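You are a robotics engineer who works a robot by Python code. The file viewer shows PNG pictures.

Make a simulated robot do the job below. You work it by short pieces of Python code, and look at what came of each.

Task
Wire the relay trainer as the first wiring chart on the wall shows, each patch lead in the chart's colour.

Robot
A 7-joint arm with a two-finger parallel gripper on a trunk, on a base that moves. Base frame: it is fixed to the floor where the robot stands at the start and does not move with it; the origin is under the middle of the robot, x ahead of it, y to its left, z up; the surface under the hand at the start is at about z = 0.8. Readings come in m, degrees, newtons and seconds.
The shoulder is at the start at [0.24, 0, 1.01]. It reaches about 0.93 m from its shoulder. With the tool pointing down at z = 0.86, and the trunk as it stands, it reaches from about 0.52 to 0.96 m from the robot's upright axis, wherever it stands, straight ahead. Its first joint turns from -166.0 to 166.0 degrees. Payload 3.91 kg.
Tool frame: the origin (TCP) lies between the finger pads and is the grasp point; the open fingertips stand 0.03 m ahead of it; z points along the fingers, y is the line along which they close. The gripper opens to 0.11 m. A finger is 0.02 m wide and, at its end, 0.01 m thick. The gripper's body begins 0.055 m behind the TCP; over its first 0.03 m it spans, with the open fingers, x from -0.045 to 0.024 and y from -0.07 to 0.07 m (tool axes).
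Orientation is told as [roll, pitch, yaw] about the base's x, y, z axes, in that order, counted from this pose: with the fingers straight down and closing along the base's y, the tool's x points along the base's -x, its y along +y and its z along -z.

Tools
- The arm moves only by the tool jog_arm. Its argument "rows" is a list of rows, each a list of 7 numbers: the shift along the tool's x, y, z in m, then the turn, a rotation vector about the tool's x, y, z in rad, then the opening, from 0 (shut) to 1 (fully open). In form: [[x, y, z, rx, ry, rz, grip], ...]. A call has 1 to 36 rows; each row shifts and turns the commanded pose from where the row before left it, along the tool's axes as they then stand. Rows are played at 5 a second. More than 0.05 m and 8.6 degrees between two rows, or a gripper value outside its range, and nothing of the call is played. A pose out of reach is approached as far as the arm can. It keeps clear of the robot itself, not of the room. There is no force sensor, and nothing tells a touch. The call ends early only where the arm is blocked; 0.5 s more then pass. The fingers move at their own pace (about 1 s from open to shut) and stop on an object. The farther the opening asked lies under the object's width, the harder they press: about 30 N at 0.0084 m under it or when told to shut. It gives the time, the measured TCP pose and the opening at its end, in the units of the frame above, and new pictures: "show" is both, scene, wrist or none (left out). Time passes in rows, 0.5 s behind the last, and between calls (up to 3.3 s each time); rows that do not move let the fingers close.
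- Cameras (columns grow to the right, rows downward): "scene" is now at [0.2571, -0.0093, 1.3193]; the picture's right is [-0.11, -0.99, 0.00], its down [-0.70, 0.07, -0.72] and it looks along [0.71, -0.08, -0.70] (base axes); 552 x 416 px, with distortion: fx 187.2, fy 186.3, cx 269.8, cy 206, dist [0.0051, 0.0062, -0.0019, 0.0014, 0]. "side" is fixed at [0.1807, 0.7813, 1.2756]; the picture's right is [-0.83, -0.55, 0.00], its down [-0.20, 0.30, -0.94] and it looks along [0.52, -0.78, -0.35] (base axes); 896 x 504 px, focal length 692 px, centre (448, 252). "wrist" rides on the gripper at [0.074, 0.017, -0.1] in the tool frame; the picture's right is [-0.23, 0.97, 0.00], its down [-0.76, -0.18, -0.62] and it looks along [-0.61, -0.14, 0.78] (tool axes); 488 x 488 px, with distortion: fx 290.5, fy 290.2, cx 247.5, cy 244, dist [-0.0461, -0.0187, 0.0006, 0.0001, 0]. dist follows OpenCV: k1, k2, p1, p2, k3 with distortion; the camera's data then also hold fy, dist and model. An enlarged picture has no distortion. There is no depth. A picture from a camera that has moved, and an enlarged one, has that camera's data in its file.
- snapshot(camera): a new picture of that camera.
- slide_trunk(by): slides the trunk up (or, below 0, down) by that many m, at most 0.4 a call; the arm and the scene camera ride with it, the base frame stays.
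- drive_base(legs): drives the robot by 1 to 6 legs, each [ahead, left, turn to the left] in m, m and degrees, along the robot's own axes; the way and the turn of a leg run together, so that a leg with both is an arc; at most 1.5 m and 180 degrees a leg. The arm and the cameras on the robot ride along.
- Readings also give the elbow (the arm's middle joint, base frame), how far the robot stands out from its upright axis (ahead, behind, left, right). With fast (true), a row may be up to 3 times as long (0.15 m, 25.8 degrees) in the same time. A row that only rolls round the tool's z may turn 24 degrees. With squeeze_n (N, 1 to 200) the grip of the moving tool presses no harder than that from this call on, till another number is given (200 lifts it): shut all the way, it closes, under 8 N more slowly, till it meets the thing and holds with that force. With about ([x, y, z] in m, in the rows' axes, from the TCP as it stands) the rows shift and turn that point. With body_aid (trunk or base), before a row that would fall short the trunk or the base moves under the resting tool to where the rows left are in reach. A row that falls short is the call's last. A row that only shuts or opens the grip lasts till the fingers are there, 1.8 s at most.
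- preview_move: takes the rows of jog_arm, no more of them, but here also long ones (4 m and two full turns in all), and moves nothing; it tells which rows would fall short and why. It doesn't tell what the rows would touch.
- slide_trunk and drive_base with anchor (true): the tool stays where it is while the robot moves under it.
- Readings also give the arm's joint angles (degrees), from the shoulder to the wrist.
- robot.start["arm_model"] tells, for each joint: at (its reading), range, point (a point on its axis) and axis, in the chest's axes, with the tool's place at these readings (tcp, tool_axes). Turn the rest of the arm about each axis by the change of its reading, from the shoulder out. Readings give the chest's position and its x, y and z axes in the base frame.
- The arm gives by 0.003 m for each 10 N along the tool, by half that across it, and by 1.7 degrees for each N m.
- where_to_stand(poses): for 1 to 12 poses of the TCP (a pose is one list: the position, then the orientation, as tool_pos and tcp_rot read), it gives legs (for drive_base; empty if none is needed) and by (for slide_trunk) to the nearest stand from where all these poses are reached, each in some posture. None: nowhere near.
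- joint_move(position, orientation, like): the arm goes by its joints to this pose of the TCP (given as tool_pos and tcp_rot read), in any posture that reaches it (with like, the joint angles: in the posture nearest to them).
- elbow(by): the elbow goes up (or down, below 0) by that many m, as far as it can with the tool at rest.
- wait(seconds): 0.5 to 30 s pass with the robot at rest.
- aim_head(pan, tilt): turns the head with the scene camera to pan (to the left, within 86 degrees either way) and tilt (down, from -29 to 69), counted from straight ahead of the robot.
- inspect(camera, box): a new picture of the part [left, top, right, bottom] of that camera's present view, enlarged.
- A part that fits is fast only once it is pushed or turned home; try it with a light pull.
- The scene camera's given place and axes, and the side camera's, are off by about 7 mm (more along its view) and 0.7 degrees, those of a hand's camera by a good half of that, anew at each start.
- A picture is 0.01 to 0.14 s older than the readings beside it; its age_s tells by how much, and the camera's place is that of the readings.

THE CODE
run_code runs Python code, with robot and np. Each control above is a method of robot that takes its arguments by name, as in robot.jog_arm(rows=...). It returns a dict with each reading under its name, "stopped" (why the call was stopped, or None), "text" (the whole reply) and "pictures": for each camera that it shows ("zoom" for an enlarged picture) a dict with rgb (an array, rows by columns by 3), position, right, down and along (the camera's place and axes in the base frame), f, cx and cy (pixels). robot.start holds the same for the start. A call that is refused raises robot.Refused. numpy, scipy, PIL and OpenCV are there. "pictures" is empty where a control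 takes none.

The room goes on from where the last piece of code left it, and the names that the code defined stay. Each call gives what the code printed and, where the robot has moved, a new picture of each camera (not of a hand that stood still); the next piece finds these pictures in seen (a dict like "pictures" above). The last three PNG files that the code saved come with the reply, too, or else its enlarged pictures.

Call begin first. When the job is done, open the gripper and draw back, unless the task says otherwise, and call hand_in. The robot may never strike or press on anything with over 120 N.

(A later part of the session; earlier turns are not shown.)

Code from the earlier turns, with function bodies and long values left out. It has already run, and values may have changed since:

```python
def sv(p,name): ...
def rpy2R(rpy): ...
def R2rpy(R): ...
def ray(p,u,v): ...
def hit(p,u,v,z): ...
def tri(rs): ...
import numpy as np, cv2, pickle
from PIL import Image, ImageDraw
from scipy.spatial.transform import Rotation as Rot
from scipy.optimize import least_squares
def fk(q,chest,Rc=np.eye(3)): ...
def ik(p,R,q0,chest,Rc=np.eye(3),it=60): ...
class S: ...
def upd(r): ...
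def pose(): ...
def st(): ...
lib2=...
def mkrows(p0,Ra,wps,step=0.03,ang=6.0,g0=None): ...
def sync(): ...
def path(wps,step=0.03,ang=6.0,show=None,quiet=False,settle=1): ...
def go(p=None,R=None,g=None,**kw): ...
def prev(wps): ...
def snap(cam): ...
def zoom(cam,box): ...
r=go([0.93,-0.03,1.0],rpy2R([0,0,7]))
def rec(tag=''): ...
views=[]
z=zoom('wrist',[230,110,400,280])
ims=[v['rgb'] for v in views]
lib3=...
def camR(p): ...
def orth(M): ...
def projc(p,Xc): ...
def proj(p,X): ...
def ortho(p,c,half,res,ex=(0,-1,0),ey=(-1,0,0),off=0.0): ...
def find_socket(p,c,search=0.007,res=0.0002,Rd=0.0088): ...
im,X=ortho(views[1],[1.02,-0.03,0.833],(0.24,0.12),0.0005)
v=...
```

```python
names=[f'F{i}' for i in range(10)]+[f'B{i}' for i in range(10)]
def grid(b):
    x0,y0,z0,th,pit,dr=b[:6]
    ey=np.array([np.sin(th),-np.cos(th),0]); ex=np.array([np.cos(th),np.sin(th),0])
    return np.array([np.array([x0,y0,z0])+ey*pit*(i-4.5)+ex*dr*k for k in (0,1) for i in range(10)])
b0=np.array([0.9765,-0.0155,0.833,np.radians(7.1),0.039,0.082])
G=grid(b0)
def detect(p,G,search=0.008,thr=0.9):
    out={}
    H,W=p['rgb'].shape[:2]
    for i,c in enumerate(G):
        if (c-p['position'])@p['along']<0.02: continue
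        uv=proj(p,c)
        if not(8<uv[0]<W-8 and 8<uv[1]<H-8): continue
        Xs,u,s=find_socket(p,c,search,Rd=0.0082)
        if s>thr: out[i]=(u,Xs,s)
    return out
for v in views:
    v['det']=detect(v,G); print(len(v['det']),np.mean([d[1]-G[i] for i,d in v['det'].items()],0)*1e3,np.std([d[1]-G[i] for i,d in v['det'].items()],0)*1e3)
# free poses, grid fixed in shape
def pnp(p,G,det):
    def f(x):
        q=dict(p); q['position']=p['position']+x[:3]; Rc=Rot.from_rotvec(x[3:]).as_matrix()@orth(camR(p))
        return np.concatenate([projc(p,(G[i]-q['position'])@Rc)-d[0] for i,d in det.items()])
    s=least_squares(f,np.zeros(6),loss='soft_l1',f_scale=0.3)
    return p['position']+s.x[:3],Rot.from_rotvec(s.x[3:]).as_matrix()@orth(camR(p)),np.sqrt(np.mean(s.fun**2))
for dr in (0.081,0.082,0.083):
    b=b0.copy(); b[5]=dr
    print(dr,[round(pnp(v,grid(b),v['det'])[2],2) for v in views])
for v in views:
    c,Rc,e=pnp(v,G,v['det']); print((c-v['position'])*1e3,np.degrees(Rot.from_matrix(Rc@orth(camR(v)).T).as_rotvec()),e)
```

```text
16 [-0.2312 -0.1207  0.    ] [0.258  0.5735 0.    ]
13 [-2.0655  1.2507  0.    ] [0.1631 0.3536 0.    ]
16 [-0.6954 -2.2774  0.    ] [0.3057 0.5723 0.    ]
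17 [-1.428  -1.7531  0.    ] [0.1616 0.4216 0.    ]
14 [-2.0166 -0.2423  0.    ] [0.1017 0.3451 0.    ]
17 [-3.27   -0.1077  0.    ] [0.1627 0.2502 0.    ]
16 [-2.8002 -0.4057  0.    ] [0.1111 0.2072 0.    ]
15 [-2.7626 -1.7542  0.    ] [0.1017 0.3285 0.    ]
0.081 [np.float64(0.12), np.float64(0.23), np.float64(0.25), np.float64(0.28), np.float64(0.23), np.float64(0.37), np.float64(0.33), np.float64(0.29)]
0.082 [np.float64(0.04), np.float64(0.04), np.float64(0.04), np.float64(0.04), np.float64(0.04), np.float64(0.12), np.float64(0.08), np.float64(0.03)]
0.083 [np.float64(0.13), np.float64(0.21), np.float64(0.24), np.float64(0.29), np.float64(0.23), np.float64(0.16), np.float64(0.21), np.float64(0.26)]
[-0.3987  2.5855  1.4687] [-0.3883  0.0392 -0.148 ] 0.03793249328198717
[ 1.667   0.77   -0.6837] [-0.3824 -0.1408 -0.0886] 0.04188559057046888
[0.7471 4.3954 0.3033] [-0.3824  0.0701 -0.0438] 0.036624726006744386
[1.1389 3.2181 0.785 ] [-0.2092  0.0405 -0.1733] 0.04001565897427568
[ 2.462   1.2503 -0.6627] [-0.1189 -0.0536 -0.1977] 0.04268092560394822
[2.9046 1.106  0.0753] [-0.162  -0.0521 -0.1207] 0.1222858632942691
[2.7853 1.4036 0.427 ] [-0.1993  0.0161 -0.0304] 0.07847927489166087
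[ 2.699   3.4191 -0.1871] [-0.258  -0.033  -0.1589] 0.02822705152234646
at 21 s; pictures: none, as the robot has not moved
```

```python
Hn_p=np.array([0.074,0.017,-0.1]); Hn_R=orth(np.mean([v['tR'].T@camR(v) for v in views],0))
def tool_from_cam(v):
    R=orth(camR(v))@Hn_R.T; return v['position']-R@Hn_p,R
def handeye(views,mode):
    cs=[pnp(v,G,v['det']) for v in views]
    def tp(v):
        if mode=='meas': return v['tp'],v['tR']
        if mode=='cmd': return v['cp'],v['cR']
        if mode=='cam': return tool_from_cam(v)
        a,b=tool_from_cam(v); return (a+v['tp'])/2,orth(b+v['tR'])
    c0=G.mean(0)
    def f(x):
        hp=Hn_p+x[:3]; hR=Rot.from_rotvec(x[3:6]).as_matrix()@Hn_R; Rb=Rot.from_rotvec([0,0,x[9]]).as_matrix()
        out=[]
        for v,(c,Rc,e) in zip(views,cs):
            cw=c0+x[6:9]+Rb@(c-c0); Rw=Rb@Rc
            R=Rw@hR.T; p=cw-R@hp
            pm,Rm=tp(v)
            out+=list((p-pm)/0.0007)+list(Rot.from_matrix(R@Rm.T).as_rotvec()/np.radians(0.1))
        return np.r_[out,x[:3]/0.003,x[3:6]/np.radians(0.4)]
    s=least_squares(f,np.zeros(10),x_scale=1e-3)
    res=s.fun[:-6].reshape(-1,6)*[.7,.7,.7,.1,.1,.1]
    return s.x,res,np.sqrt(np.diag(np.linalg.inv(s.jac.T@s.jac)))
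for m in ('meas','cmd','cam','avg'):
    x,res,sd=handeye(views,m); print(m,'hp',x[:3]*1e3,'hR',np.degrees(x[3:6]),'board',x[6:9]*1e3,np.degrees(x[9]),'\n  res sd',res.std(0))
    if m=='cmd': print(res)
print(sd*1e3)
```

```text
meas hp [2.0804 0.5366 0.0238] hR [0.2752 0.0319 0.0983] board [-3.8246 -2.7428 -1.2069] -0.023804613978813935 
  res sd [0.6872 1.0175 0.5666 0.0957 0.0973 0.0234]
cmd hp [ 1.2729 -0.2933 -0.9507] hR [0.4264 0.0454 0.5664] board [-3.188  -5.006  -0.7182] -0.4976367906098021 
  res sd [0.7226 1.5279 0.8764 0.0873 0.1095 0.2007]
[[ 0.5913 -1.0679  0.5878 -0.0729 -0.1329 -0.2258]
 [-0.19   -3.3905  0.5108 -0.0257 -0.1193 -0.1958]
 [-1.0839  1.8326 -1.2037 -0.1124 -0.1095 -0.2429]
 [-0.4336 -0.1113  0.7559  0.1078 -0.0073  0.1954]
 [-0.6965  1.4271 -0.7293 -0.0652  0.1133  0.2561]
 [ 0.181   0.5263 -1.3816 -0.1727  0.0347  0.2382]
 [ 0.2775  0.5459  0.8062 -0.0648  0.195  -0.11  ]
 [ 1.3543  0.2378  0.6538 -0.1932 -0.0014  0.0385]]
cam hp [2.0339 0.2225 1.6072] hR [0.3096 0.0328 0.2582] board [-3.1034 -2.8071 -2.1514] -0.19310865853179368 
  res sd [0.7732 1.0774 0.5851 0.0375 0.1198 0.0359]
avg hp [2.057  0.3797 0.8154] hR [0.2924 0.0323 0.1783] board [-3.4637 -2.7749 -1.679 ] -0.10854381232212071 
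  res sd [0.6775 1.0113 0.3821 0.0649 0.0977 0.0203]
[0.5995 0.7447 1.0172 0.769  0.6145 2.2379 0.5794 0.6701 1.0326 2.2811]
at 21 s; pictures: none, as the robot has not moved
```

```python
x,res,sd=handeye(views,'avg')
HP=Hn_p+x[:3]; HR=Rot.from_rotvec(x[3:6]).as_matrix()@Hn_R
bb=b0.copy(); bb[:3]+=x[6:9]; bb[3]+=x[9]; G=grid(bb); print(bb,G)
def fixw(p):
    a,b=tool_from_cam(p); t=(a+p['tp'])/2; R=orth(b+p['tR'])
    p=dict(p); p['raw']=(p['position'],camR(p)); p['T']=(t,R)
    setcam(p,t+R@HP,R@HR); return p
def setcam(p,c,Rc):
    p['position']=c; p['right'],p['down'],p['along']=Rc[:,0],Rc[:,1],Rc[:,2]; return p
def wsnap(): return fixw(snap('wrist'))
tv=[]
for p,rpy in [([0.85,0.05,1.02],[0,10,45]),([0.80,0.10,1.0],[0,40,90]),([0.78,-0.12,0.98],[0,45,90])]:
    t=prev([(p,rpy2R(rpy))])
    if 'every row' not in t: print(t); continue
    go(p,rpy2R(rpy),settle=3); tv.append(wsnap())
ims=[ortho(v,[0.82,-0.05,0.805],(0.42,0.32),0.0008)[0] for v in tv]
Image.fromarray(ims[1]).save('a.png');Image.fromarray(ims[2]).save('b.png')
```

```text
[ 0.973  -0.0183  0.8313  0.122   0.039   0.082 ] [[ 0.9517  0.1559  0.8313]
 [ 0.9564  0.1172  0.8313]
 [ 0.9612  0.0785  0.8313]
 [ 0.9659  0.0398  0.8313]
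 [ 0.9707  0.0011  0.8313]
 [ 0.9754 -0.0376  0.8313]
 [ 0.9802 -0.0763  0.8313]
 [ 0.9849 -0.115   0.8313]
 [ 0.9897 -0.1538  0.8313]
 [ 0.9944 -0.1925  0.8313]
 [ 1.0331  0.1659  0.8313]
 [ 1.0378  0.1272  0.8313]
 [ 1.0426  0.0885  0.8313]
 [ 1.0473  0.0498  0.8313]
 [ 1.0521  0.0111  0.8313]
 [ 1.0568 -0.0276  0.8313]
 [ 1.0615 -0.0664  0.8313]
 [ 1.0663 -0.1051  0.8313]
 [ 1.071  -0.1438  0.8313]
 [ 1.0758 -0.1825  0.8313]]
at [0.8495 0.0522 1.0203] [0.0, 9.8, 44.8] err mm [-0.5  2.2  0.3] deg [ 0.1 -0.1 -0.2] w 0.1099 q [-61  94  80 104  74  99  90] elb [0.59 0.3  1.17]
at [0.8043 0.1016 0.9997] [-0.3, 40.0, 89.9] err mm [ 4.3  1.6 -0.3] deg [-0.  -0.2  0.1] w 0.1099 q [-83  79  79 110  61  85  62] elb [0.47 0.35 1.08]
at [ 0.7818 -0.1165  0.9764] [-0.3, 45.0, 89.8] err mm [ 1.8  3.5 -3.6] deg [-0.  -0.2  0. ] w 0.1099 q [-67  78  86 126  73  63  36] elb [0.56 0.31 1.06]
at 29 s; pictures: scene, wrist, side, a.png, b.png
```

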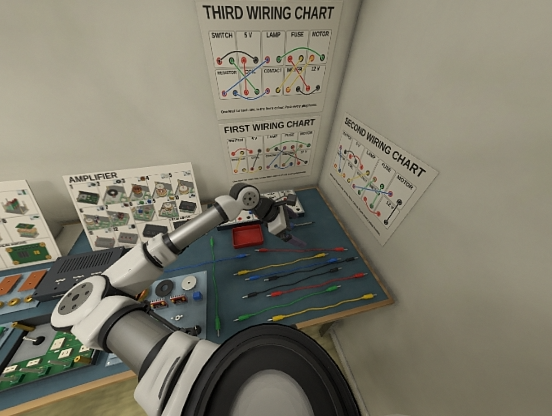

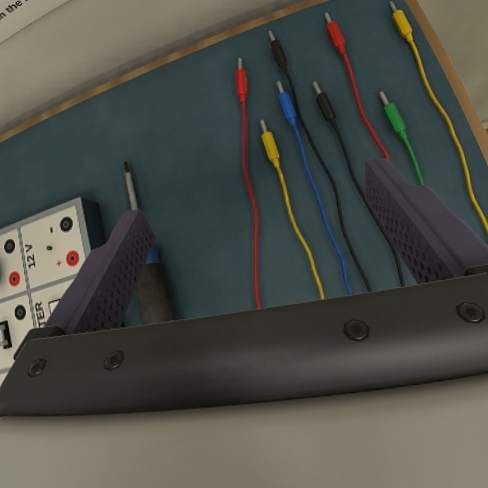

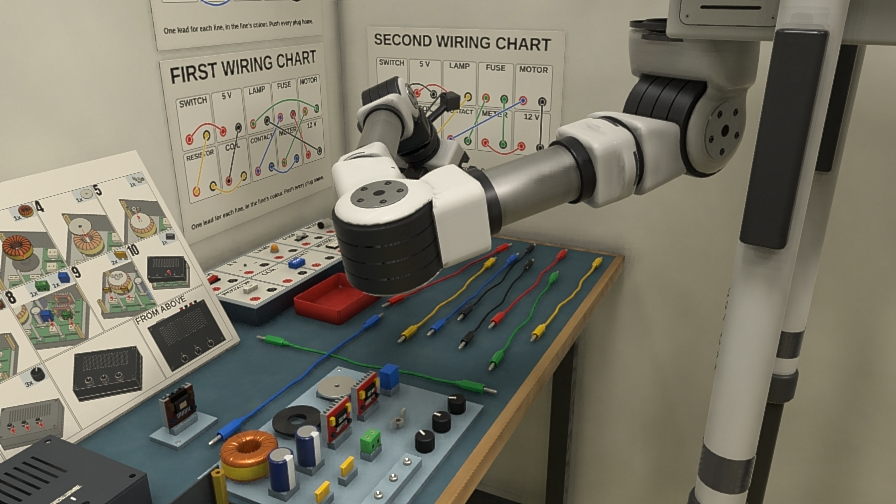

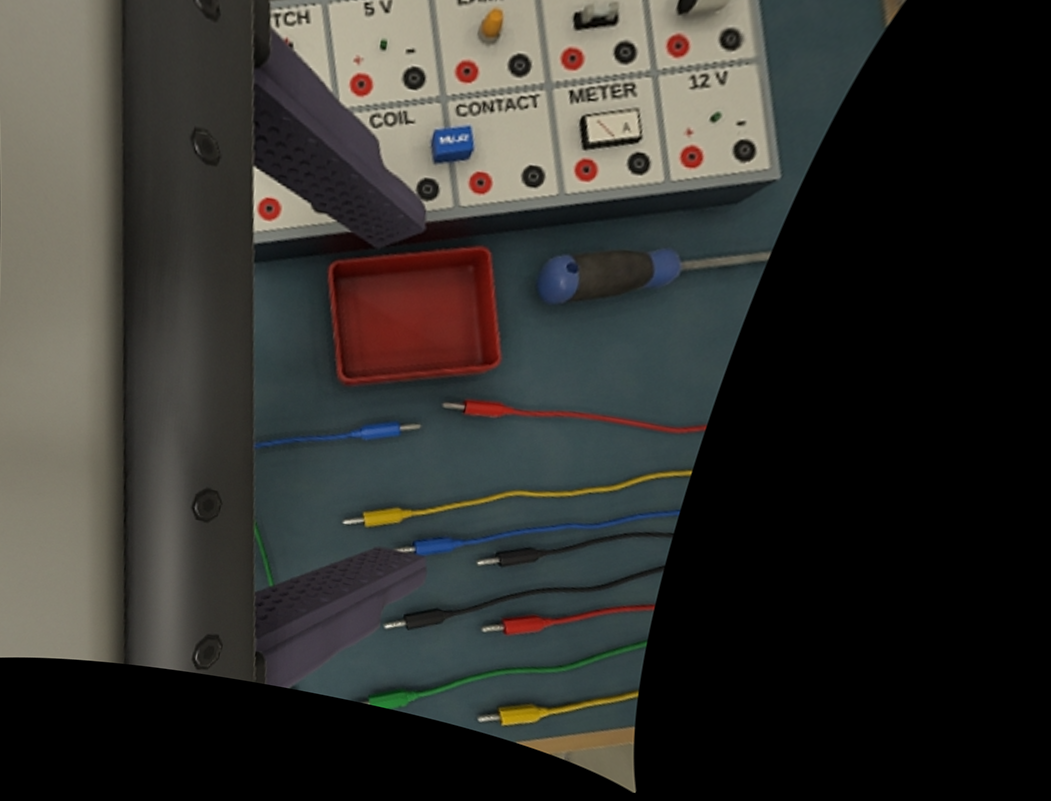

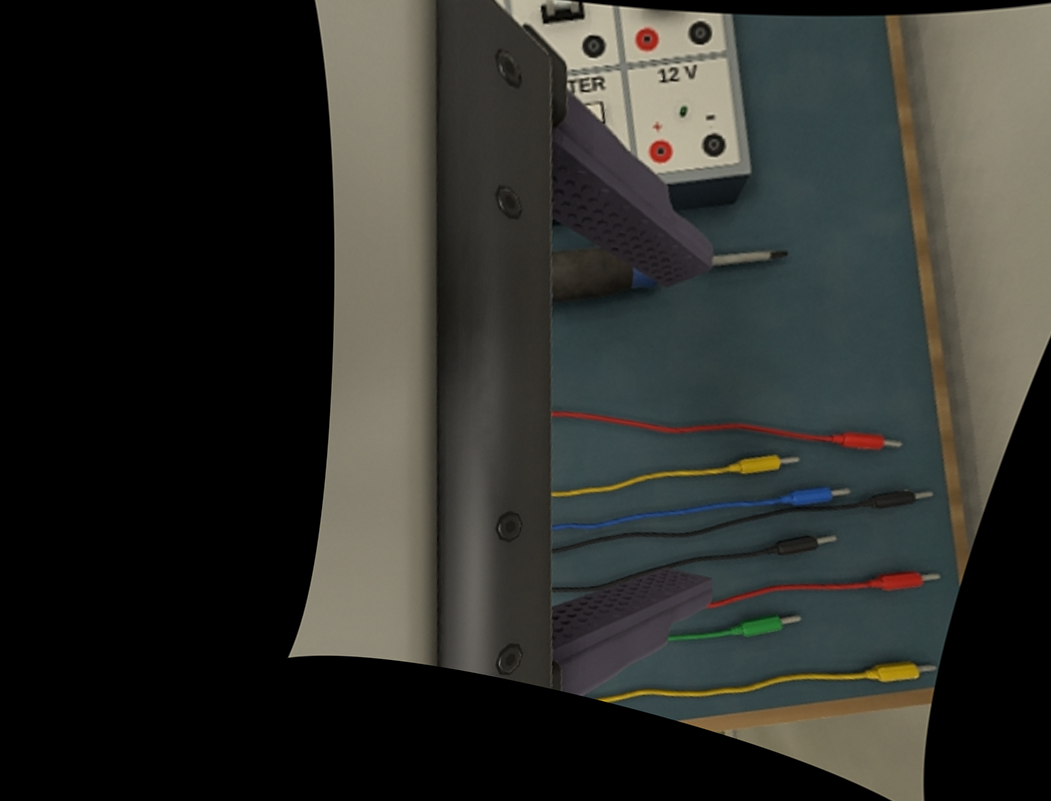

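```python
r=upd(robot.elbow(by=0.12)); st(); print(r['text'])
sync()
go([0.787,-0.29,0.89],rpy2R([0,45,87]),g=0.25,settle=4)
w=wsnap()
uv=proj(w,[0.787,-0.322,0.805]); print(uv)
z=fixw(zoom('wrist',[uv[0]-45,uv[1]-45,uv[0]+45,uv[1]+45])); sv(z,'a.png')
z2=fixw(zoom('wrist',[170,110,330,270])); sv(z2,'b.png')
z3=zoom('side',[400,130,600,290]); sv(z3,'c.png')
```

```text
t 30.2 pos [0.7811, -0.1177, 0.9776] rot [-0.3, 45.0, 89.8] w 0.1099 q [-66.4, 98.3, 95.7, 126.0, 55.3, 44.4, 46.9] elbow [0.5644, 0.3165, 1.1811] chest [0.2915, 0.0006, 1.1321] stop None
t: 30.2
tool_pos: [0.7811, -0.1177, 0.9776]
tcp_rot: [-0.3, 45.0, 89.8]
grip_width: 0.1099
joint angles: [-66.4, 98.3, 95.7, 126.0, 55.3, 44.4, 46.9]
elbow: [0.5644, 0.3165, 1.1811]
trunk travel left (down, up): [-0.649, 0.033]
robot x, y, heading: [0.1525, -0.0003, -0.0]
stands out: [0.699, 0.34, 0.384, 0.34]
chest position: [0.2915, 0.0006, 1.1321]
chest axes: [[1.0, 0.0017, -0.0002], [-0.0017, 1.0, 0.0], [0.0002, 0.0, 1.0]]
head pan, tilt: [-6.1, 44.3]
at [ 0.7875 -0.2902  0.8921] [0.6, 45.0, 87.2] err mm [ 0.5 -0.2  2.1] deg [ 0.   0.4 -0.2] w 0.0278 q [-35  98 110 116  70  26  28] elb [0.71 0.18 1.17]
[259.4756 213.1758]
at 32 s; pictures: scene, wrist, side, a.png, b.png, c.png
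```

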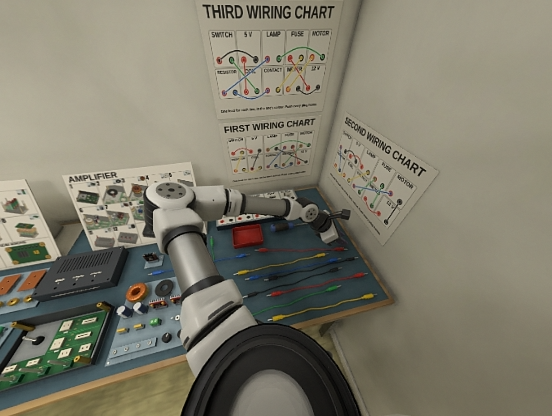

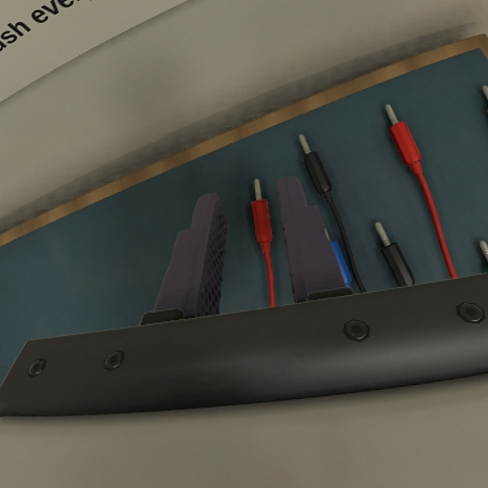

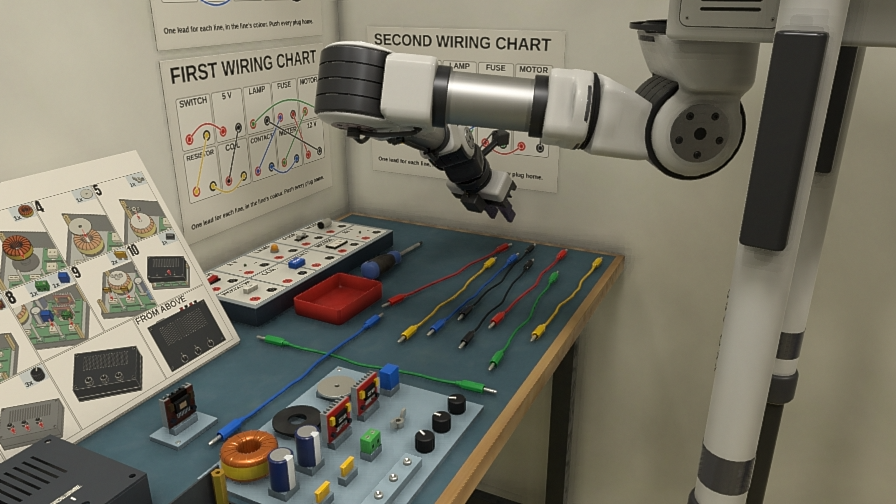

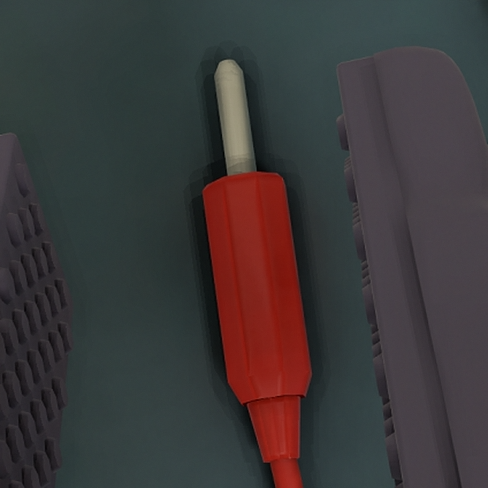

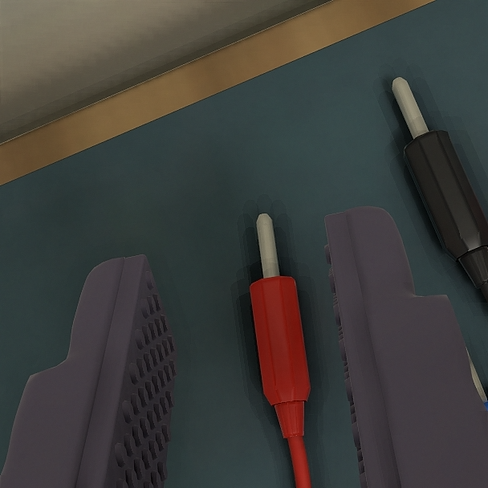

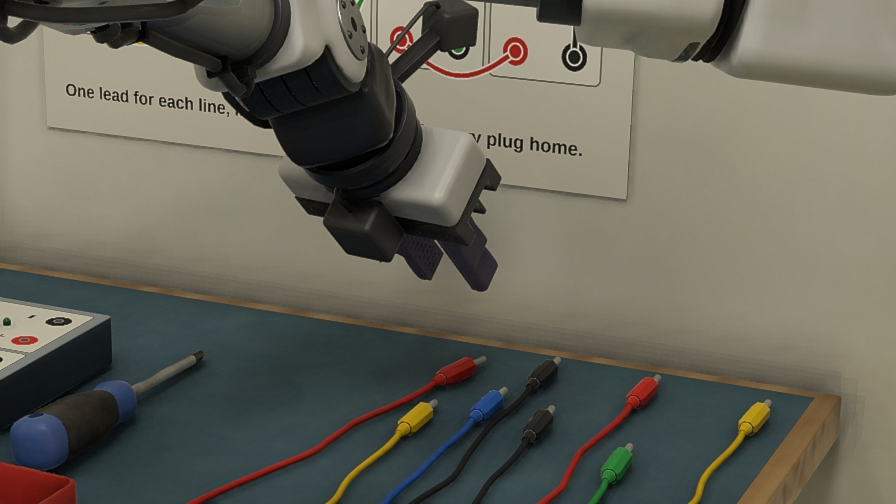

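```python
def wzoom(X,half=45):
    w=robot.snapshot(camera='wrist')['pictures']['wrist']; w['tp'],w['tR']=pose(); w=fixw(w)
    uv=proj(w,X); uv=np.clip(uv,half,488-half)
    return fixw(zoom('wrist',[uv[0]-half,uv[1]-half,uv[0]+half,uv[1]+half]))
zA=z
go([0.84,-0.29,0.885],rpy2R([0,45,87]),g=0.6,settle=4)
zB=wzoom([0.787,-0.322,0.805]); 
go([0.74,-0.29,0.885],rpy2R([0,45,87]),g=0.25,settle=4)
zC=wzoom([0.787,-0.322,0.805]); 
def multi(ims,name,cols=None):
    ims=[i['rgb'] if isinstance(i,dict) else i for i in ims]
    cols=cols or len(ims)
    h=max(i.shape[0] for i in ims); rows=[]
    for k in range(0,len(ims),cols):
        rr=ims[k:k+cols]; h=max(i.shape[0] for i in rr)
        rows.append(np.hstack([np.pad(i,((0,h-i.shape[0]),(0,4),(0,0))) for i in rr]))
    W=max(r.shape[1] for r in rows)
    Image.fromarray(np.vstack([np.pad(r,((0,4),(0,W-r.shape[1]),(0,0))) for r in rows])).save(name)
ims=[ortho(v,[0.787,-0.322,0.805],(0.035,0.012),0.0001)[0] for v in (zA,zB,zC)]
multi(ims,'a.png',1)
```

```text
at [ 0.8405 -0.2891  0.8875] [0.5, 45.0, 87.2] err mm [0.5 0.9 2.5] deg [ 0.   0.4 -0.2] w 0.066 q [-34  92 106 106  65  34  38] elb [0.71 0.17 1.13]
at [ 0.7392 -0.2916  0.8866] [0.5, 45.0, 87.2] err mm [-0.8 -1.6  1.6] deg [ 0.   0.4 -0.2] w 0.0276 q [-32 106 116 125  78  15  16] elb [0.7  0.16 1.22]
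at 35 s; pictures: scene, wrist, side, a.png
```

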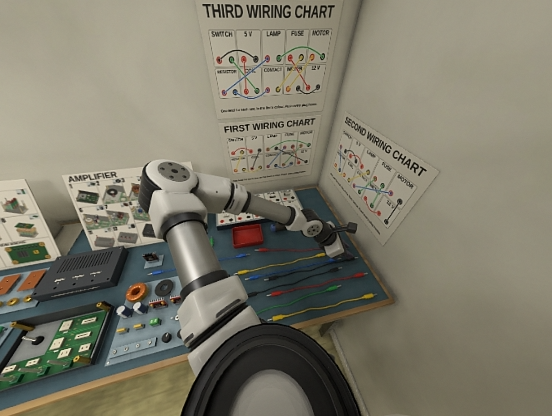

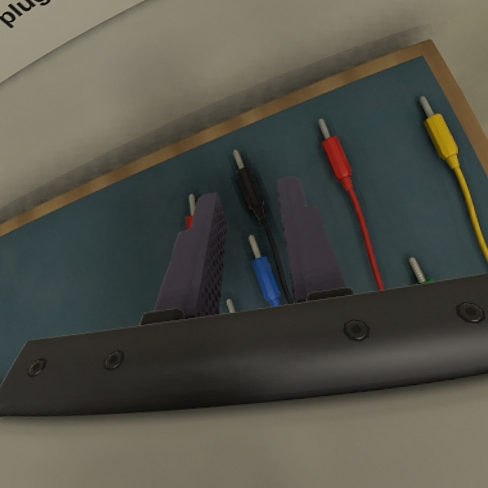

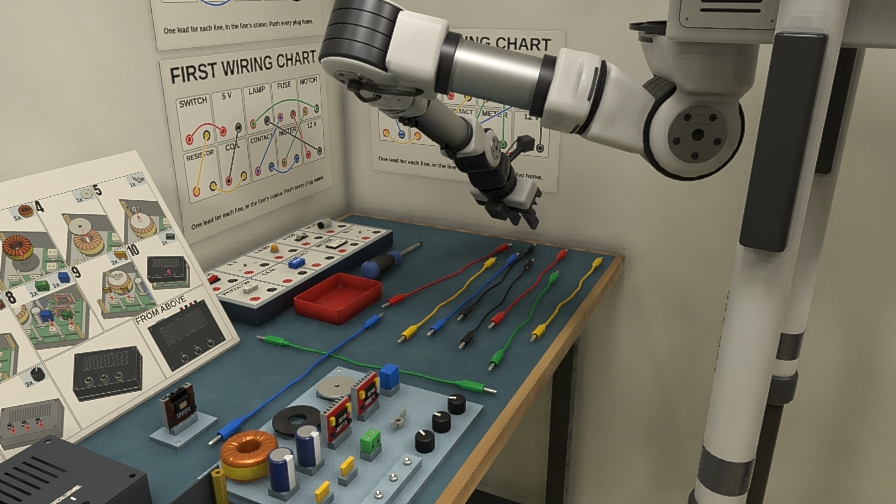

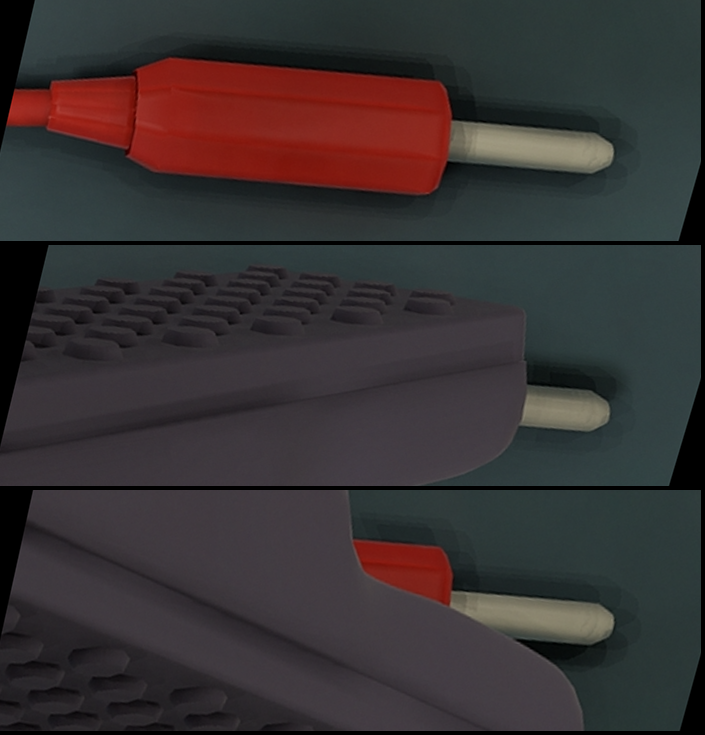

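```python
zs1=zoom('side',[200,200,400,330]); 
d=detect(zs1,G,search=0.02,thr=0.8)
for i in d: print(names[i],(d[i][1]-G[i])*1e3,round(d[i][2],3))
im,X=ortho(zs1,[1.02,-0.01,0.8313],(0.24,0.12),0.0005); Image.fromarray(im).save('a.png')
zs2=zoom('side',[205,265,325,335]); sv(zs2,'b.png')
zs3=zoom('scene',[205,180,315,260]); sv(zs3,'c.png')
```

```text
F0 [ 12.8406 -17.529    0.    ] 0.988
F2 [ 13.0163 -17.1894   0.    ] 0.986
F3 [ 13.1461 -17.1004   0.    ] 0.978
F4 [ 13.2553 -16.9032   0.    ] 0.988
F5 [ 13.3605 -16.7945   0.    ] 0.988
F6 [ 13.5158 -16.7335   0.    ] 0.982
F7 [ 13.5925 -16.6405   0.    ] 0.984
F8 [ 13.7505 -16.6395   0.    ] 0.985
F9 [ 13.8592 -16.5497   0.    ] 0.981
B1 [ 12.3647 -17.4973   0.    ] 0.981
B2 [ 12.4545 -17.3018   0.    ] 0.989
B3 [ 12.6024 -17.1425   0.    ] 0.986
B4 [ 12.714  -16.9751   0.    ] 0.987
B5 [ 12.8566 -16.8559   0.    ] 0.984
B6 [ 12.9658 -16.7549   0.    ] 0.985
B7 [ 13.119  -16.6917   0.    ] 0.981
B8 [ 13.2688 -16.6555   0.    ] 0.98
B9 [ 13.3989 -16.609    0.    ] 0.977
at 35 s; pictures: a.png, b.png, c.png
```

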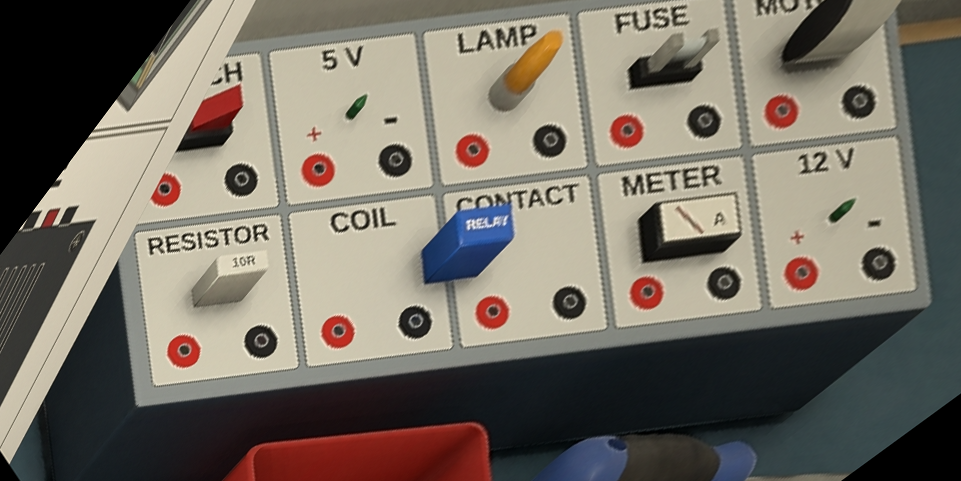

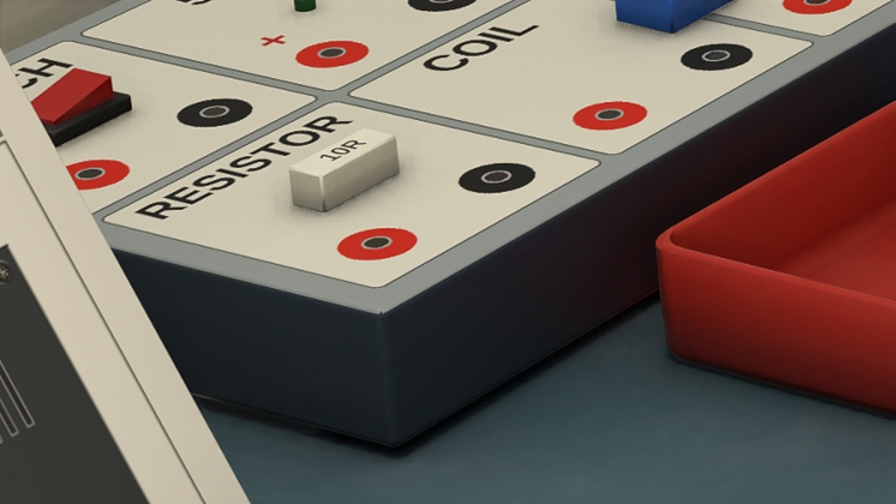

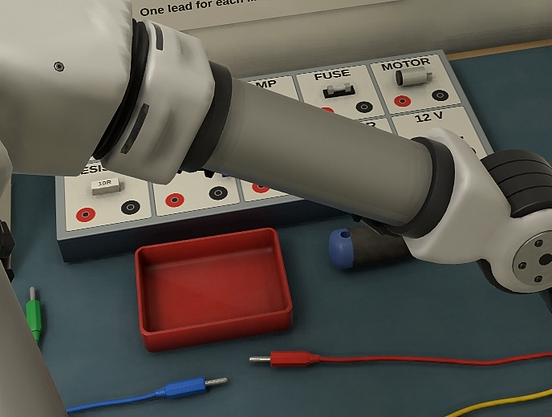

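```python
d=detect(zs1,G+[0.013,-0.017,0],search=0.004,thr=0.9)
cS,RS,e=pnp(zs1,G,d); print(cS-zs1['position'],np.degrees(Rot.from_matrix(RS@orth(camR(zs1)).T).as_rotvec()),e,len(d))
def fixs(p): return setcam(dict(p),cS,RS)
q=fixs(zs2)
top=hit(q,381,312,0.8313); print('corner top',top)
def vert(p,u,v,xy):
    o,d=ray(p,u,v); t=((np.array(xy[:2])-o[:2])@d[:2])/(d[:2]@d[:2]); return o+t*d
print('bottom',vert(q,392,447,top))
t2=hit(q,657,245,0.83); 
# plug tips: side + wrist
zc2=fixs(zoom('side',[470,225,560,285])); sv(zc2,'a.png')
tipA=ray(zA,227,60); print(hit(zA,227,60,0.805),hit(zA,227,60,0.811))
print(proj(zc2,hit(zA,227,60,0.805)),proj(zc2,hit(zA,227,60,0.811)))
```

```text
[-0.0185  0.0215  0.0049] [ 0.1175  0.0177 -0.0025] 0.03497314366298907 19
corner top [0.9245 0.179  0.8313]
bottom [0.925  0.1796 0.8   ]
[ 0.7834 -0.3482  0.805 ] [ 0.7831 -0.346   0.811 ]
[391.0468 144.3846] [388.6452 123.4891]
at 35 s; pictures: a.png
```

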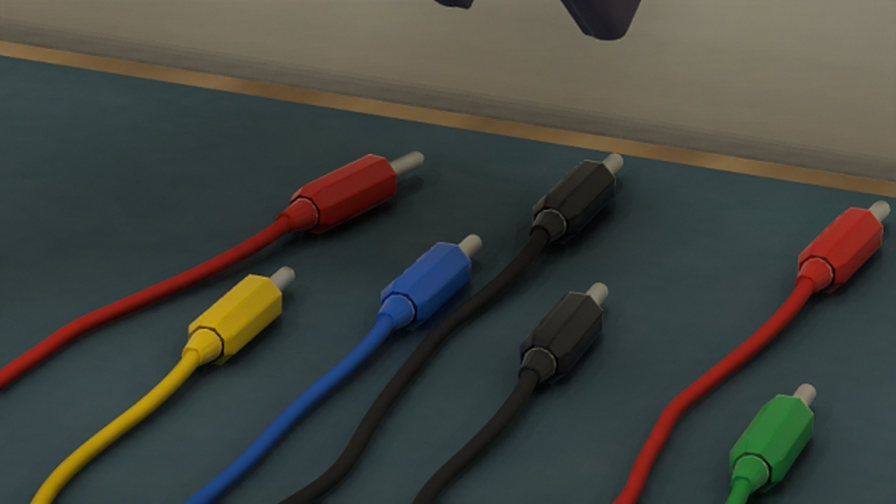

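```python
for v in tv:
    v['position'],Rr=v['raw']; setcam(v,v['raw'][0],Rr); v['det']=detect(v,G); print(len(v['det']))
allv=views+[v for v in tv if len(v['det'])>=5]
for pit,dr in ((0.039,0.082),(0.0385,0.081),(0.038,0.080),(0.0375,0.079)):
    b0=np.array([0.973,-0.0183,0.8313,0.122,pit,dr]); G=grid(b0)
    x,res,sd=handeye(allv,'avg'); print(pit,'hp',x[:3]*1e3,'hR',np.degrees(x[3:6]),'board',x[6:9]*1e3,np.degrees(x[9]),'\n  res sd',res.std(0),[round(pnp(v,G,v['det'])[2],2) for v in allv])
```

```text
13
15
5
0.039 hp [-0.1236  1.8358 -0.1533] hR [0.2708 0.044  0.0735] board [2.0633 1.5918 0.7747] 0.10799148017943154 
  res sd [1.5699 1.7855 1.0513 0.0701 0.0865 0.0191] [np.float64(0.04), np.float64(0.04), np.float64(0.04), np.float64(0.04), np.float64(0.04), np.float64(0.12), np.float64(0.08), np.float64(0.03), np.float64(0.04), np.float64(0.04), np.float64(0.02)]
0.0385 hp [-0.5067  0.7976  1.4182] hR [0.2819 0.0125 0.1099] board [1.6249 0.6589 2.5007] 0.07017426445370044 
  res sd [0.9059 0.9387 0.675  0.0581 0.0821 0.0179] [np.float64(0.04), np.float64(0.04), np.float64(0.04), np.float64(0.04), np.float64(0.04), np.float64(0.11), np.float64(0.07), np.float64(0.03), np.float64(0.04), np.float64(0.03), np.float64(0.02)]
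0.038 hp [-0.8896 -0.24    2.9861] hR [ 0.2933 -0.0196  0.1472] board [ 1.185  -0.2732  4.2301] 0.031517474845658255 
  res sd [0.4964 0.2696 0.384  0.0475 0.0785 0.0176] [np.float64(0.04), np.float64(0.05), np.float64(0.04), np.float64(0.05), np.float64(0.05), np.float64(0.1), np.float64(0.06), np.float64(0.03), np.float64(0.04), np.float64(0.03), np.float64(0.02)]
0.0375 hp [-1.2721 -1.2772  4.5506] hR [ 0.3049 -0.0526  0.1852] board [ 0.744  -1.2047  5.9625] -0.007998075170196996 
  res sd [0.8596 0.8743 0.4251 0.0401 0.0759 0.0181] [np.float64(0.05), np.float64(0.05), np.float64(0.05), np.float64(0.06), np.float64(0.05), np.float64(0.09), np.float64(0.06), np.float64(0.04), np.float64(0.04), np.float64(0.03), np.float64(0.02)]
at 35 s; pictures: none, as the robot has not moved
```

```python
b0=np.array([0.973,-0.0183,0.8313,0.122,0.038,0.080]); G=grid(b0)
x,res,sd=handeye(allv,'avg')
HP=Hn_p+x[:3]; HR=Rot.from_rotvec(x[3:6]).as_matrix()@Hn_R
c0=G.mean(0); G=c0+x[6:9]+(G-c0)@Rot.from_rotvec([0,0,x[9]]).as_matrix().T
SK=dict(zip(names,G)); ZB=G[0,2]; print(G,sd*1e3)
cS,RS,e=pnp(zs1,G,d); print(cS-zs1['position'],np.degrees(Rot.from_matrix(RS@orth(camR(zs1)).T).as_rotvec()),e,len(d))
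q=fixs(zs2); top=hit(q,381,312,ZB); print('corner top',top,'bottom',vert(q,392,447,top))
def refix(p):
    t,R=p['T']; return setcam(p,t+R@HP,R@HR)
for v in (zA,zB,zC): refix(v)
zc2=fixs(zc2)
print('tip',tri([ray(zA,227,60),ray(zc2,422,157)]))
ims=[ortho(v,[0.787,-0.322,0.8095],(0.035,0.012),0.0001)[0] for v in (zA,zB,zC)]
multi(ims,'a.png',1)
# small-move test in an insertion-like pose
go([0.85,-0.15,0.98],rpy2R([0,10,60]),g=0.1)
go([0.97,-0.03,0.93],rpy2R([0,-40,25]),settle=3)
def locate(search=0.004):
    w=wsnap(); det=detect(w,G,search=search); c,Rc,e=pnp(w,G,det); R=Rc@HR.T; return c-R@HP,R,len(det),e,w
def rep(tag):
    p,R,n,e,w=locate(); pm,Rm=pose()
    print(tag,'vis-cmd',np.round((p-S.p)*1e3,2),np.round(np.degrees(Rot.from_matrix(R@S.R.T).as_rotvec()),2),'meas-cmd',np.round((pm-S.p)*1e3,2),n,round(e,2))
rep('0')
for dd in ([0,0,0],[0,0,0],[0,0,0],[.001,0,0],[.001,0,0],[-.001,0,0],[0,.001,0],[0,-.001,0],[0,-.0005,0],[0,0,-.005],[0,0,-.01],[0,0,.01]):
    go(S.p+dd,quiet=True,settle=2); rep(str(dd))
```

```text
[[ 0.9533  0.1511  0.8355]
 [ 0.9579  0.1134  0.8355]
 [ 0.9626  0.0757  0.8355]
 [ 0.9672  0.038   0.8355]
 [ 0.9719  0.0003  0.8355]
 [ 0.9765 -0.0375  0.8355]
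 [ 0.9812 -0.0752  0.8355]
 [ 0.9858 -0.1129  0.8355]
 [ 0.9904 -0.1506  0.8355]
 [ 0.9951 -0.1883  0.8355]
 [ 1.0327  0.1609  0.8355]
 [ 1.0373  0.1232  0.8355]
 [ 1.042   0.0855  0.8355]
 [ 1.0466  0.0478  0.8355]
 [ 1.0513  0.01    0.8355]
 [ 1.0559 -0.0277  0.8355]
 [ 1.0606 -0.0654  0.8355]
 [ 1.0652 -0.1031  0.8355]
 [ 1.0698 -0.1408  0.8355]
 [ 1.0745 -0.1785  0.8355]] [0.3503 0.5015 0.7782 0.5248 0.5247 1.1757 0.4594 0.4693 0.7405 1.1564]
[ 0.0018 -0.0004 -0.002 ] [0.1408 0.0036 0.063 ] 0.02934675937522352 19
corner top [0.9267 0.1736 0.8355] bottom [0.9272 0.1742 0.805 ]
tip (array([ 0.7839, -0.3456,  0.8062]), [np.float64(0.00022380548750283445), np.float64(0.0002238054875027757)])
at [ 0.8493 -0.1516  0.9845] [0.2, 10.3, 60.0] err mm [-0.7 -1.6  4.5] deg [-0.2  0.3 -0. ] w 0.0111 q [-38 109  97 105  65  74  58] elb [0.68 0.19 1.25]
at [ 0.9689 -0.0307  0.9315] [-0.1, -39.9, 25.0] err mm [-1.1 -0.7  1.5] deg [-0.1  0.1 -0.1] w 0.0111 q [-39 110 112 111 120  69  73] elb [0.67 0.19 1.24]
0 vis-cmd [-0.8  -0.23  2.18] [-0.03 -0.02 -0.15] meas-cmd [-1.1 -0.7  1.5] 16 0.07
[0, 0, 0] vis-cmd [-0.81 -0.23  2.28] [-0.06 -0.01 -0.11] meas-cmd [-1.1 -0.7  1.6] 16 0.07
[0, 0, 0] vis-cmd [-0.83 -0.26  2.24] [-0.06 -0.01 -0.11] meas-cmd [-1.2 -0.7  1.6] 16 0.06
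[0, 0, 0] vis-cmd [-0.83 -0.24  2.25] [-0.06 -0.01 -0.11] meas-cmd [-1.1 -0.7  1.6] 16 0.07
[0.001, 0, 0] vis-cmd [-0.79 -0.31  2.25] [-0.06 -0.01 -0.11] meas-cmd [-1.6 -0.6  1.1] 16 0.07
[0.001, 0, 0] vis-cmd [0.31 0.51 2.23] [-0.07 -0.03 -0.1 ] meas-cmd [0.6 0.5 2.5] 16 0.06
[-0.001, 0, 0] vis-cmd [-0.4   0.47  1.99] [-0.06 -0.01 -0.13] meas-cmd [-0.9  0.7  2. ] 16 0.07
[0, 0.001, 0] vis-cmd [-0.31 -0.51  2.04] [-0.06 -0.02 -0.12] meas-cmd [-0.8 -0.2  2.1] 16 0.07
[0, -0.001, 0] vis-cmd [-0.39 -0.51  2.06] [-0.05 -0.02 -0.11] meas-cmd [-1.1 -0.4  1.5] 16 0.07
[0, -0.0005, 0] vis-cmd [-0.47 -0.99  2.06] [-0.06 -0.01 -0.11] meas-cmd [-1.  -1.2  2.5] 16 0.07
[0, 0, -0.005] vis-cmd [-0.44 -0.89  2.99] [-0.05 -0.02 -0.11] meas-cmd [-0.4 -2.   2.6] 16 0.07
[0, 0, -0.01] vis-cmd [-0.59 -1.83  1.74] [-0.08 -0.01 -0.09] meas-cmd [-1.1 -3.2  1. ] 16 0.08
[0, 0, 0.01] vis-cmd [ 0.21 -1.44  1.15] [-0.05 -0.01 -0.11] meas-cmd [ 0.6 -2.4  0.9] 16 0.07
at 49 s; pictures: scene, wrist, side, a.png
```

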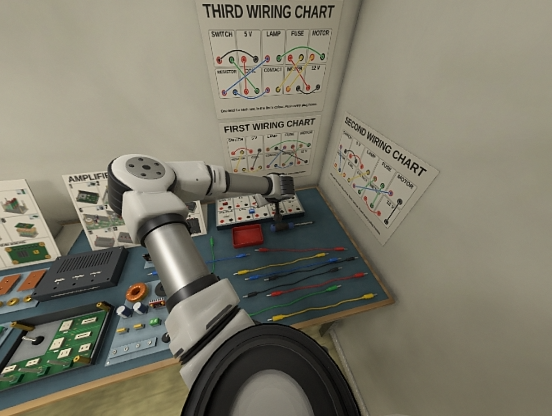

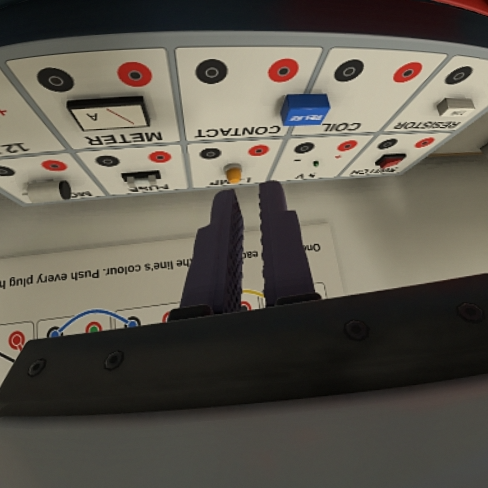

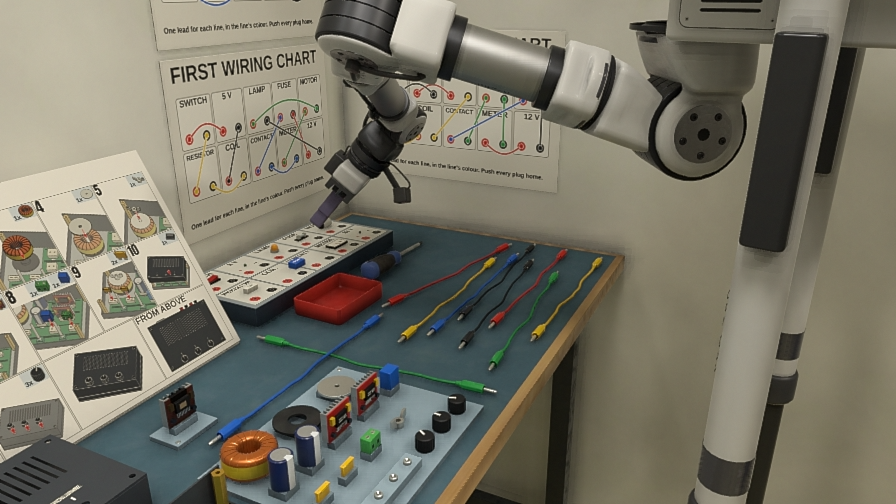

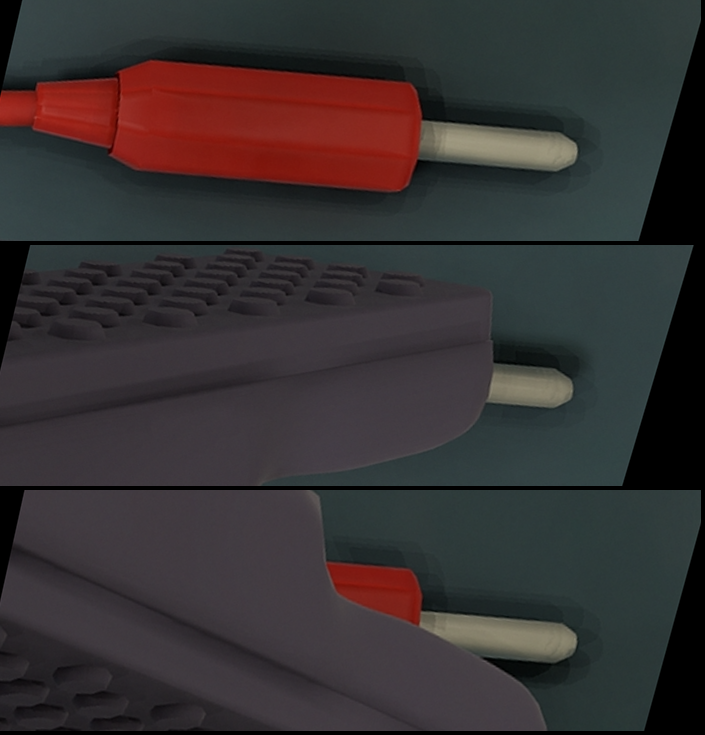

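```python
lib4 = r'''
from scipy import ndimage as ndi
from scipy.spatial import ConvexHull
ZT=0.803
PARTS={'pin':[(0,1.0),(1.9,2.0),(16.0,2.0)],'body':[(16.0,5.2),(16.6,5.55),(42.5,5.55),(46,4.2)],'tail':[(46,3.5),(54,2.4)]}
def unit(v): v=np.asarray(v,float); return v/np.linalg.norm(v)
def frame(u,ref):
    a=unit(np.cross(u,ref)); return np.array([a,np.cross(u,a),u]).T
def partpts(k,n=32):
    th=np.arange(n)*2*np.pi/n
    return np.concatenate([np.c_[r*np.cos(th),r*np.sin(th),-s+0*th] for s,r in PARTS[k]])*1e-3
PP={k:partpts(k) for k in PARTS}
def inpoly(poly,pts,m=0):
    poly=poly.astype(np.float32); return np.array([cv2.pointPolygonTest(poly,(float(a),float(b)),True)>-m for a,b in pts])
def finger_polys(p,T,w):
    t,R=T; out=[]
    for sg in (-1,1):
        for (z0,z1,th) in ((0.010,0.030,0.0105),(-0.055,0.012,0.016)):
            X=np.array([[x,sg*(w/2+y),z] for x in (-0.0105,0.0105) for y in (0,th) for z in (z0,z1)])
            uv=proj(p,X@R.T+t); out.append(uv[ConvexHull(uv).vertices])
    return out
def outline(p,tip,u,parts=('pin','body'),ds=0.0007,occ=(),smax=1):
    F=frame(u,tip-p['position']); hull={}; L=[];N=[]
    ppm=p['f']/((tip-p['position'])@p['along'])
    for k in PARTS:
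        uv=proj(p,PP[k]@F.T+tip); h=ConvexHull(uv).vertices; hull[k]=(h,uv)
    front=(tip-p['position'])@u<0
    K=[]
    for k in parts:
        h,uv=hull[k]; poly=uv[h]; seg=np.roll(poly,-1,0)-poly; ln=np.linalg.norm(seg,axis=1); cum=np.r_[0,np.cumsum(ln)]
        ss=np.arange(0,cum[-1],ds*ppm); i=np.searchsorted(cum,ss,'right')-1; a=(ss-cum[i])/ln[i]
        l=PP[k][h[i]]*(1-a[:,None])+PP[k][np.roll(h,-1)[i]]*a[:,None]; n=np.c_[seg[i,1],-seg[i,0]]/ln[i,None]
        q=poly[i]+seg[i]*a[:,None]; ok=(-l[:,2]<smax)
        for k2 in PARTS:
            if k2==k: continue
            if k=='body' and k2=='pin' and not front: continue
            ok&=~inpoly(hull[k2][1][hull[k2][0]],q,0.0003*ppm)
        if k=='pin': ok&=-l[:,2]<0.0155
        for o in occ: ok&=~inpoly(o,q,0.0008*ppm)
        H,W=p['rgb'].shape[:2]; ok&=(q[:,0]>3)&(q[:,0]<W-4)&(q[:,1]>3)&(q[:,1]<H-4)
        L.append(l[ok]);N.append(n[ok]);K+=[k]*int(ok.sum())
    return np.concatenate(L),np.concatenate(N),F,ppm,np.array(K)
def featimg(p):
    if 'lab' not in p:
        l=cv2.cvtColor(cv2.GaussianBlur(p['rgb'].astype(np.float32)/255,(0,0),0.8),cv2.COLOR_RGB2Lab); p['lab']=l
    return p['lab']
def edges(p,q,n,rng,ppm):
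    lab=featimg(p); t=np.arange(-rng-1,rng+1.01,0.5); tg=np.c_[-n[:,1],n[:,0]]
    prof=0
    for o in (-1,0,1):
        P=(q+tg*o*0.0002*ppm)[:,None]+n[:,None]*t[None,:,None]
        prof=prof+cv2.remap(lab,P[...,0].astype(np.float32),P[...,1].astype(np.float32),cv2.INTER_LINEAR,borderMode=cv2.BORDER_REPLICATE)/3
    g=np.linalg.norm(prof[:,4:]-prof[:,:-4],axis=2); tt=t[2:-2]
    sc=np.minimum(g,25+0.1*g)*np.exp(-0.5*(tt/(0.8*rng))**2)
    j=np.clip(sc.argmax(1),1,len(tt)-2); r=np.arange(len(j))
    den=g[r,j-1]-2*g[r,j]+g[r,j+1]; dj=np.where(den<-1e-6,np.clip(0.5*(g[r,j-1]-g[r,j+1])/np.minimum(den,-1e-6),-1,1),0)
    return tt[j]+0.5*dj,g[r,j]
def fitplug(ps,tip,u,prior=None,occs=None,rngs=(1.5,1.0,0.6,0.4,0.4),parts=('pin','body'),smax=1):
    tip=np.array(tip,float);u=unit(u); occs=occs or [()]*len(ps)
    for rg in rngs:
        obs=[]
        for p,oc in zip(ps,occs):
            L,N,F,ppm,K=outline(p,tip,u,parts,occ=oc,smax=smax)
            if len(L)<3: continue
            X=L@F.T; q=proj(p,X+tip); d,g=edges(p,q,N,max(rg*1e-3*ppm,2.0),ppm)
            obs.append((p,X,N,q+N*d[:,None],np.sqrt(np.clip((g-1)/8,0,1)),ppm,K=='body'))
        F0=frame(u,[0.3,0.5,0.81])
        def f(x):
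            Rr=Rot.from_rotvec(F0[:,:2]@x[3:5]).as_matrix(); t=tip+x[:3]; out=[]
            for k,(p,X,N,tg,w,ppm,isb) in enumerate(obs):
                out.append(w*(np.sum((proj(p,X@Rr.T+t)-tg)*N,1)/ppm+isb*x[5+k])/0.00012)
            out.append(x[5:]/0.00005); out.append(x[:3]/0.02); out.append(x[3:5]/0.5)
            if prior is not None: out.append(prior(t,Rr@u))
            return np.concatenate(out)
        nd=sum(len(o[1]) for o in obs)
        def loss(z):
            r=np.array([z,np.ones_like(z),np.zeros_like(z)]); a=z[:nd]
            r[0,:nd]=np.log1p(a);r[1,:nd]=1/(1+a);r[2,:nd]=-1/(1+a)**2; return r
        s=least_squares(f,np.zeros(5+len(obs)),loss=loss,x_scale=np.r_[[1e-3]*3,0.03,0.03,[1e-4]*len(obs)],max_nfev=30)
        tip=tip+s.x[:3]; u=Rot.from_rotvec(F0[:,:2]@s.x[3:5]).as_matrix()@u
    inl=[];k=0
    for o in obs:
        r=s.fun[k:k+len(o[1])]; k+=len(o[1]); inl.append((int(((np.abs(r)<1.5)&(o[4]>0.5)).sum()),len(r)))
    return tip,u,inl
def overlay(p,tip,u,occ=(),marks=(),half=0.036,size=420,c=None):
    c=tip-u*0.02 if c is None else c
    ppm=p['f']/((c-p['position'])@p['along']); k=size/(2*half*ppm); cu=proj(p,c)
    M=np.array([[k,0,size/2-k*cu[0]],[0,k,size/2-k*cu[1]]])
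    im=cv2.warpAffine(p['rgb'],M,(size,size),flags=cv2.INTER_CUBIC)
    tf=lambda uv:(np.atleast_2d(uv)*k+M[:,2])
    L,N,F,_,K=outline(p,tip,u,('pin','body','tail'),ds=0.0012,occ=occ)
    for a in tf(proj(p,L@F.T+tip)): cv2.circle(im,tuple(int(round(b*8)) for b in a),6,(0,255,255),-1,cv2.LINE_AA,3)
    for m in marks:
        for a in tf(proj(p,m)): cv2.circle(im,tuple(int(round(b*8)) for b in a),8,(255,0,255),-1,cv2.LINE_AA,3)
    return im
def flat_prior(t,u): return np.array([(t[2]-(ZT+0.0055))/0.0002,u[2]/0.005])
'''
exec(lib4)
t0=hit(zA,227,60,0.8085); u0=unit(t0-hit(zA,274,400,0.8085))
t1,u1,inl=fitplug([zA],t0,u0,flat_prior); print(t1,u1,inl)
t2,u2,inl=fitplug([zA],t0,u0,None); print(t2,u2,inl)
t3,u3,inl=fitplug([zA,zc2],t0,u0,None); print(t3,u3,inl)
multi([overlay(zA,t1,u1),overlay(zA,t3,u3),overlay(zc2,t3,u3)],'a.png')
```

```text
[ 0.7839 -0.3439  0.8085] [-0.0892 -0.996   0.0026] [(138, 149)]
[ 0.7837 -0.3442  0.8101] [-0.0978 -0.9897  0.1047] [(142, 152)]
[ 0.784  -0.3441  0.8067] [-0.0878 -0.9961 -0.0122] [(141, 149), (73, 106)]
at 49 s; pictures: a.png
```

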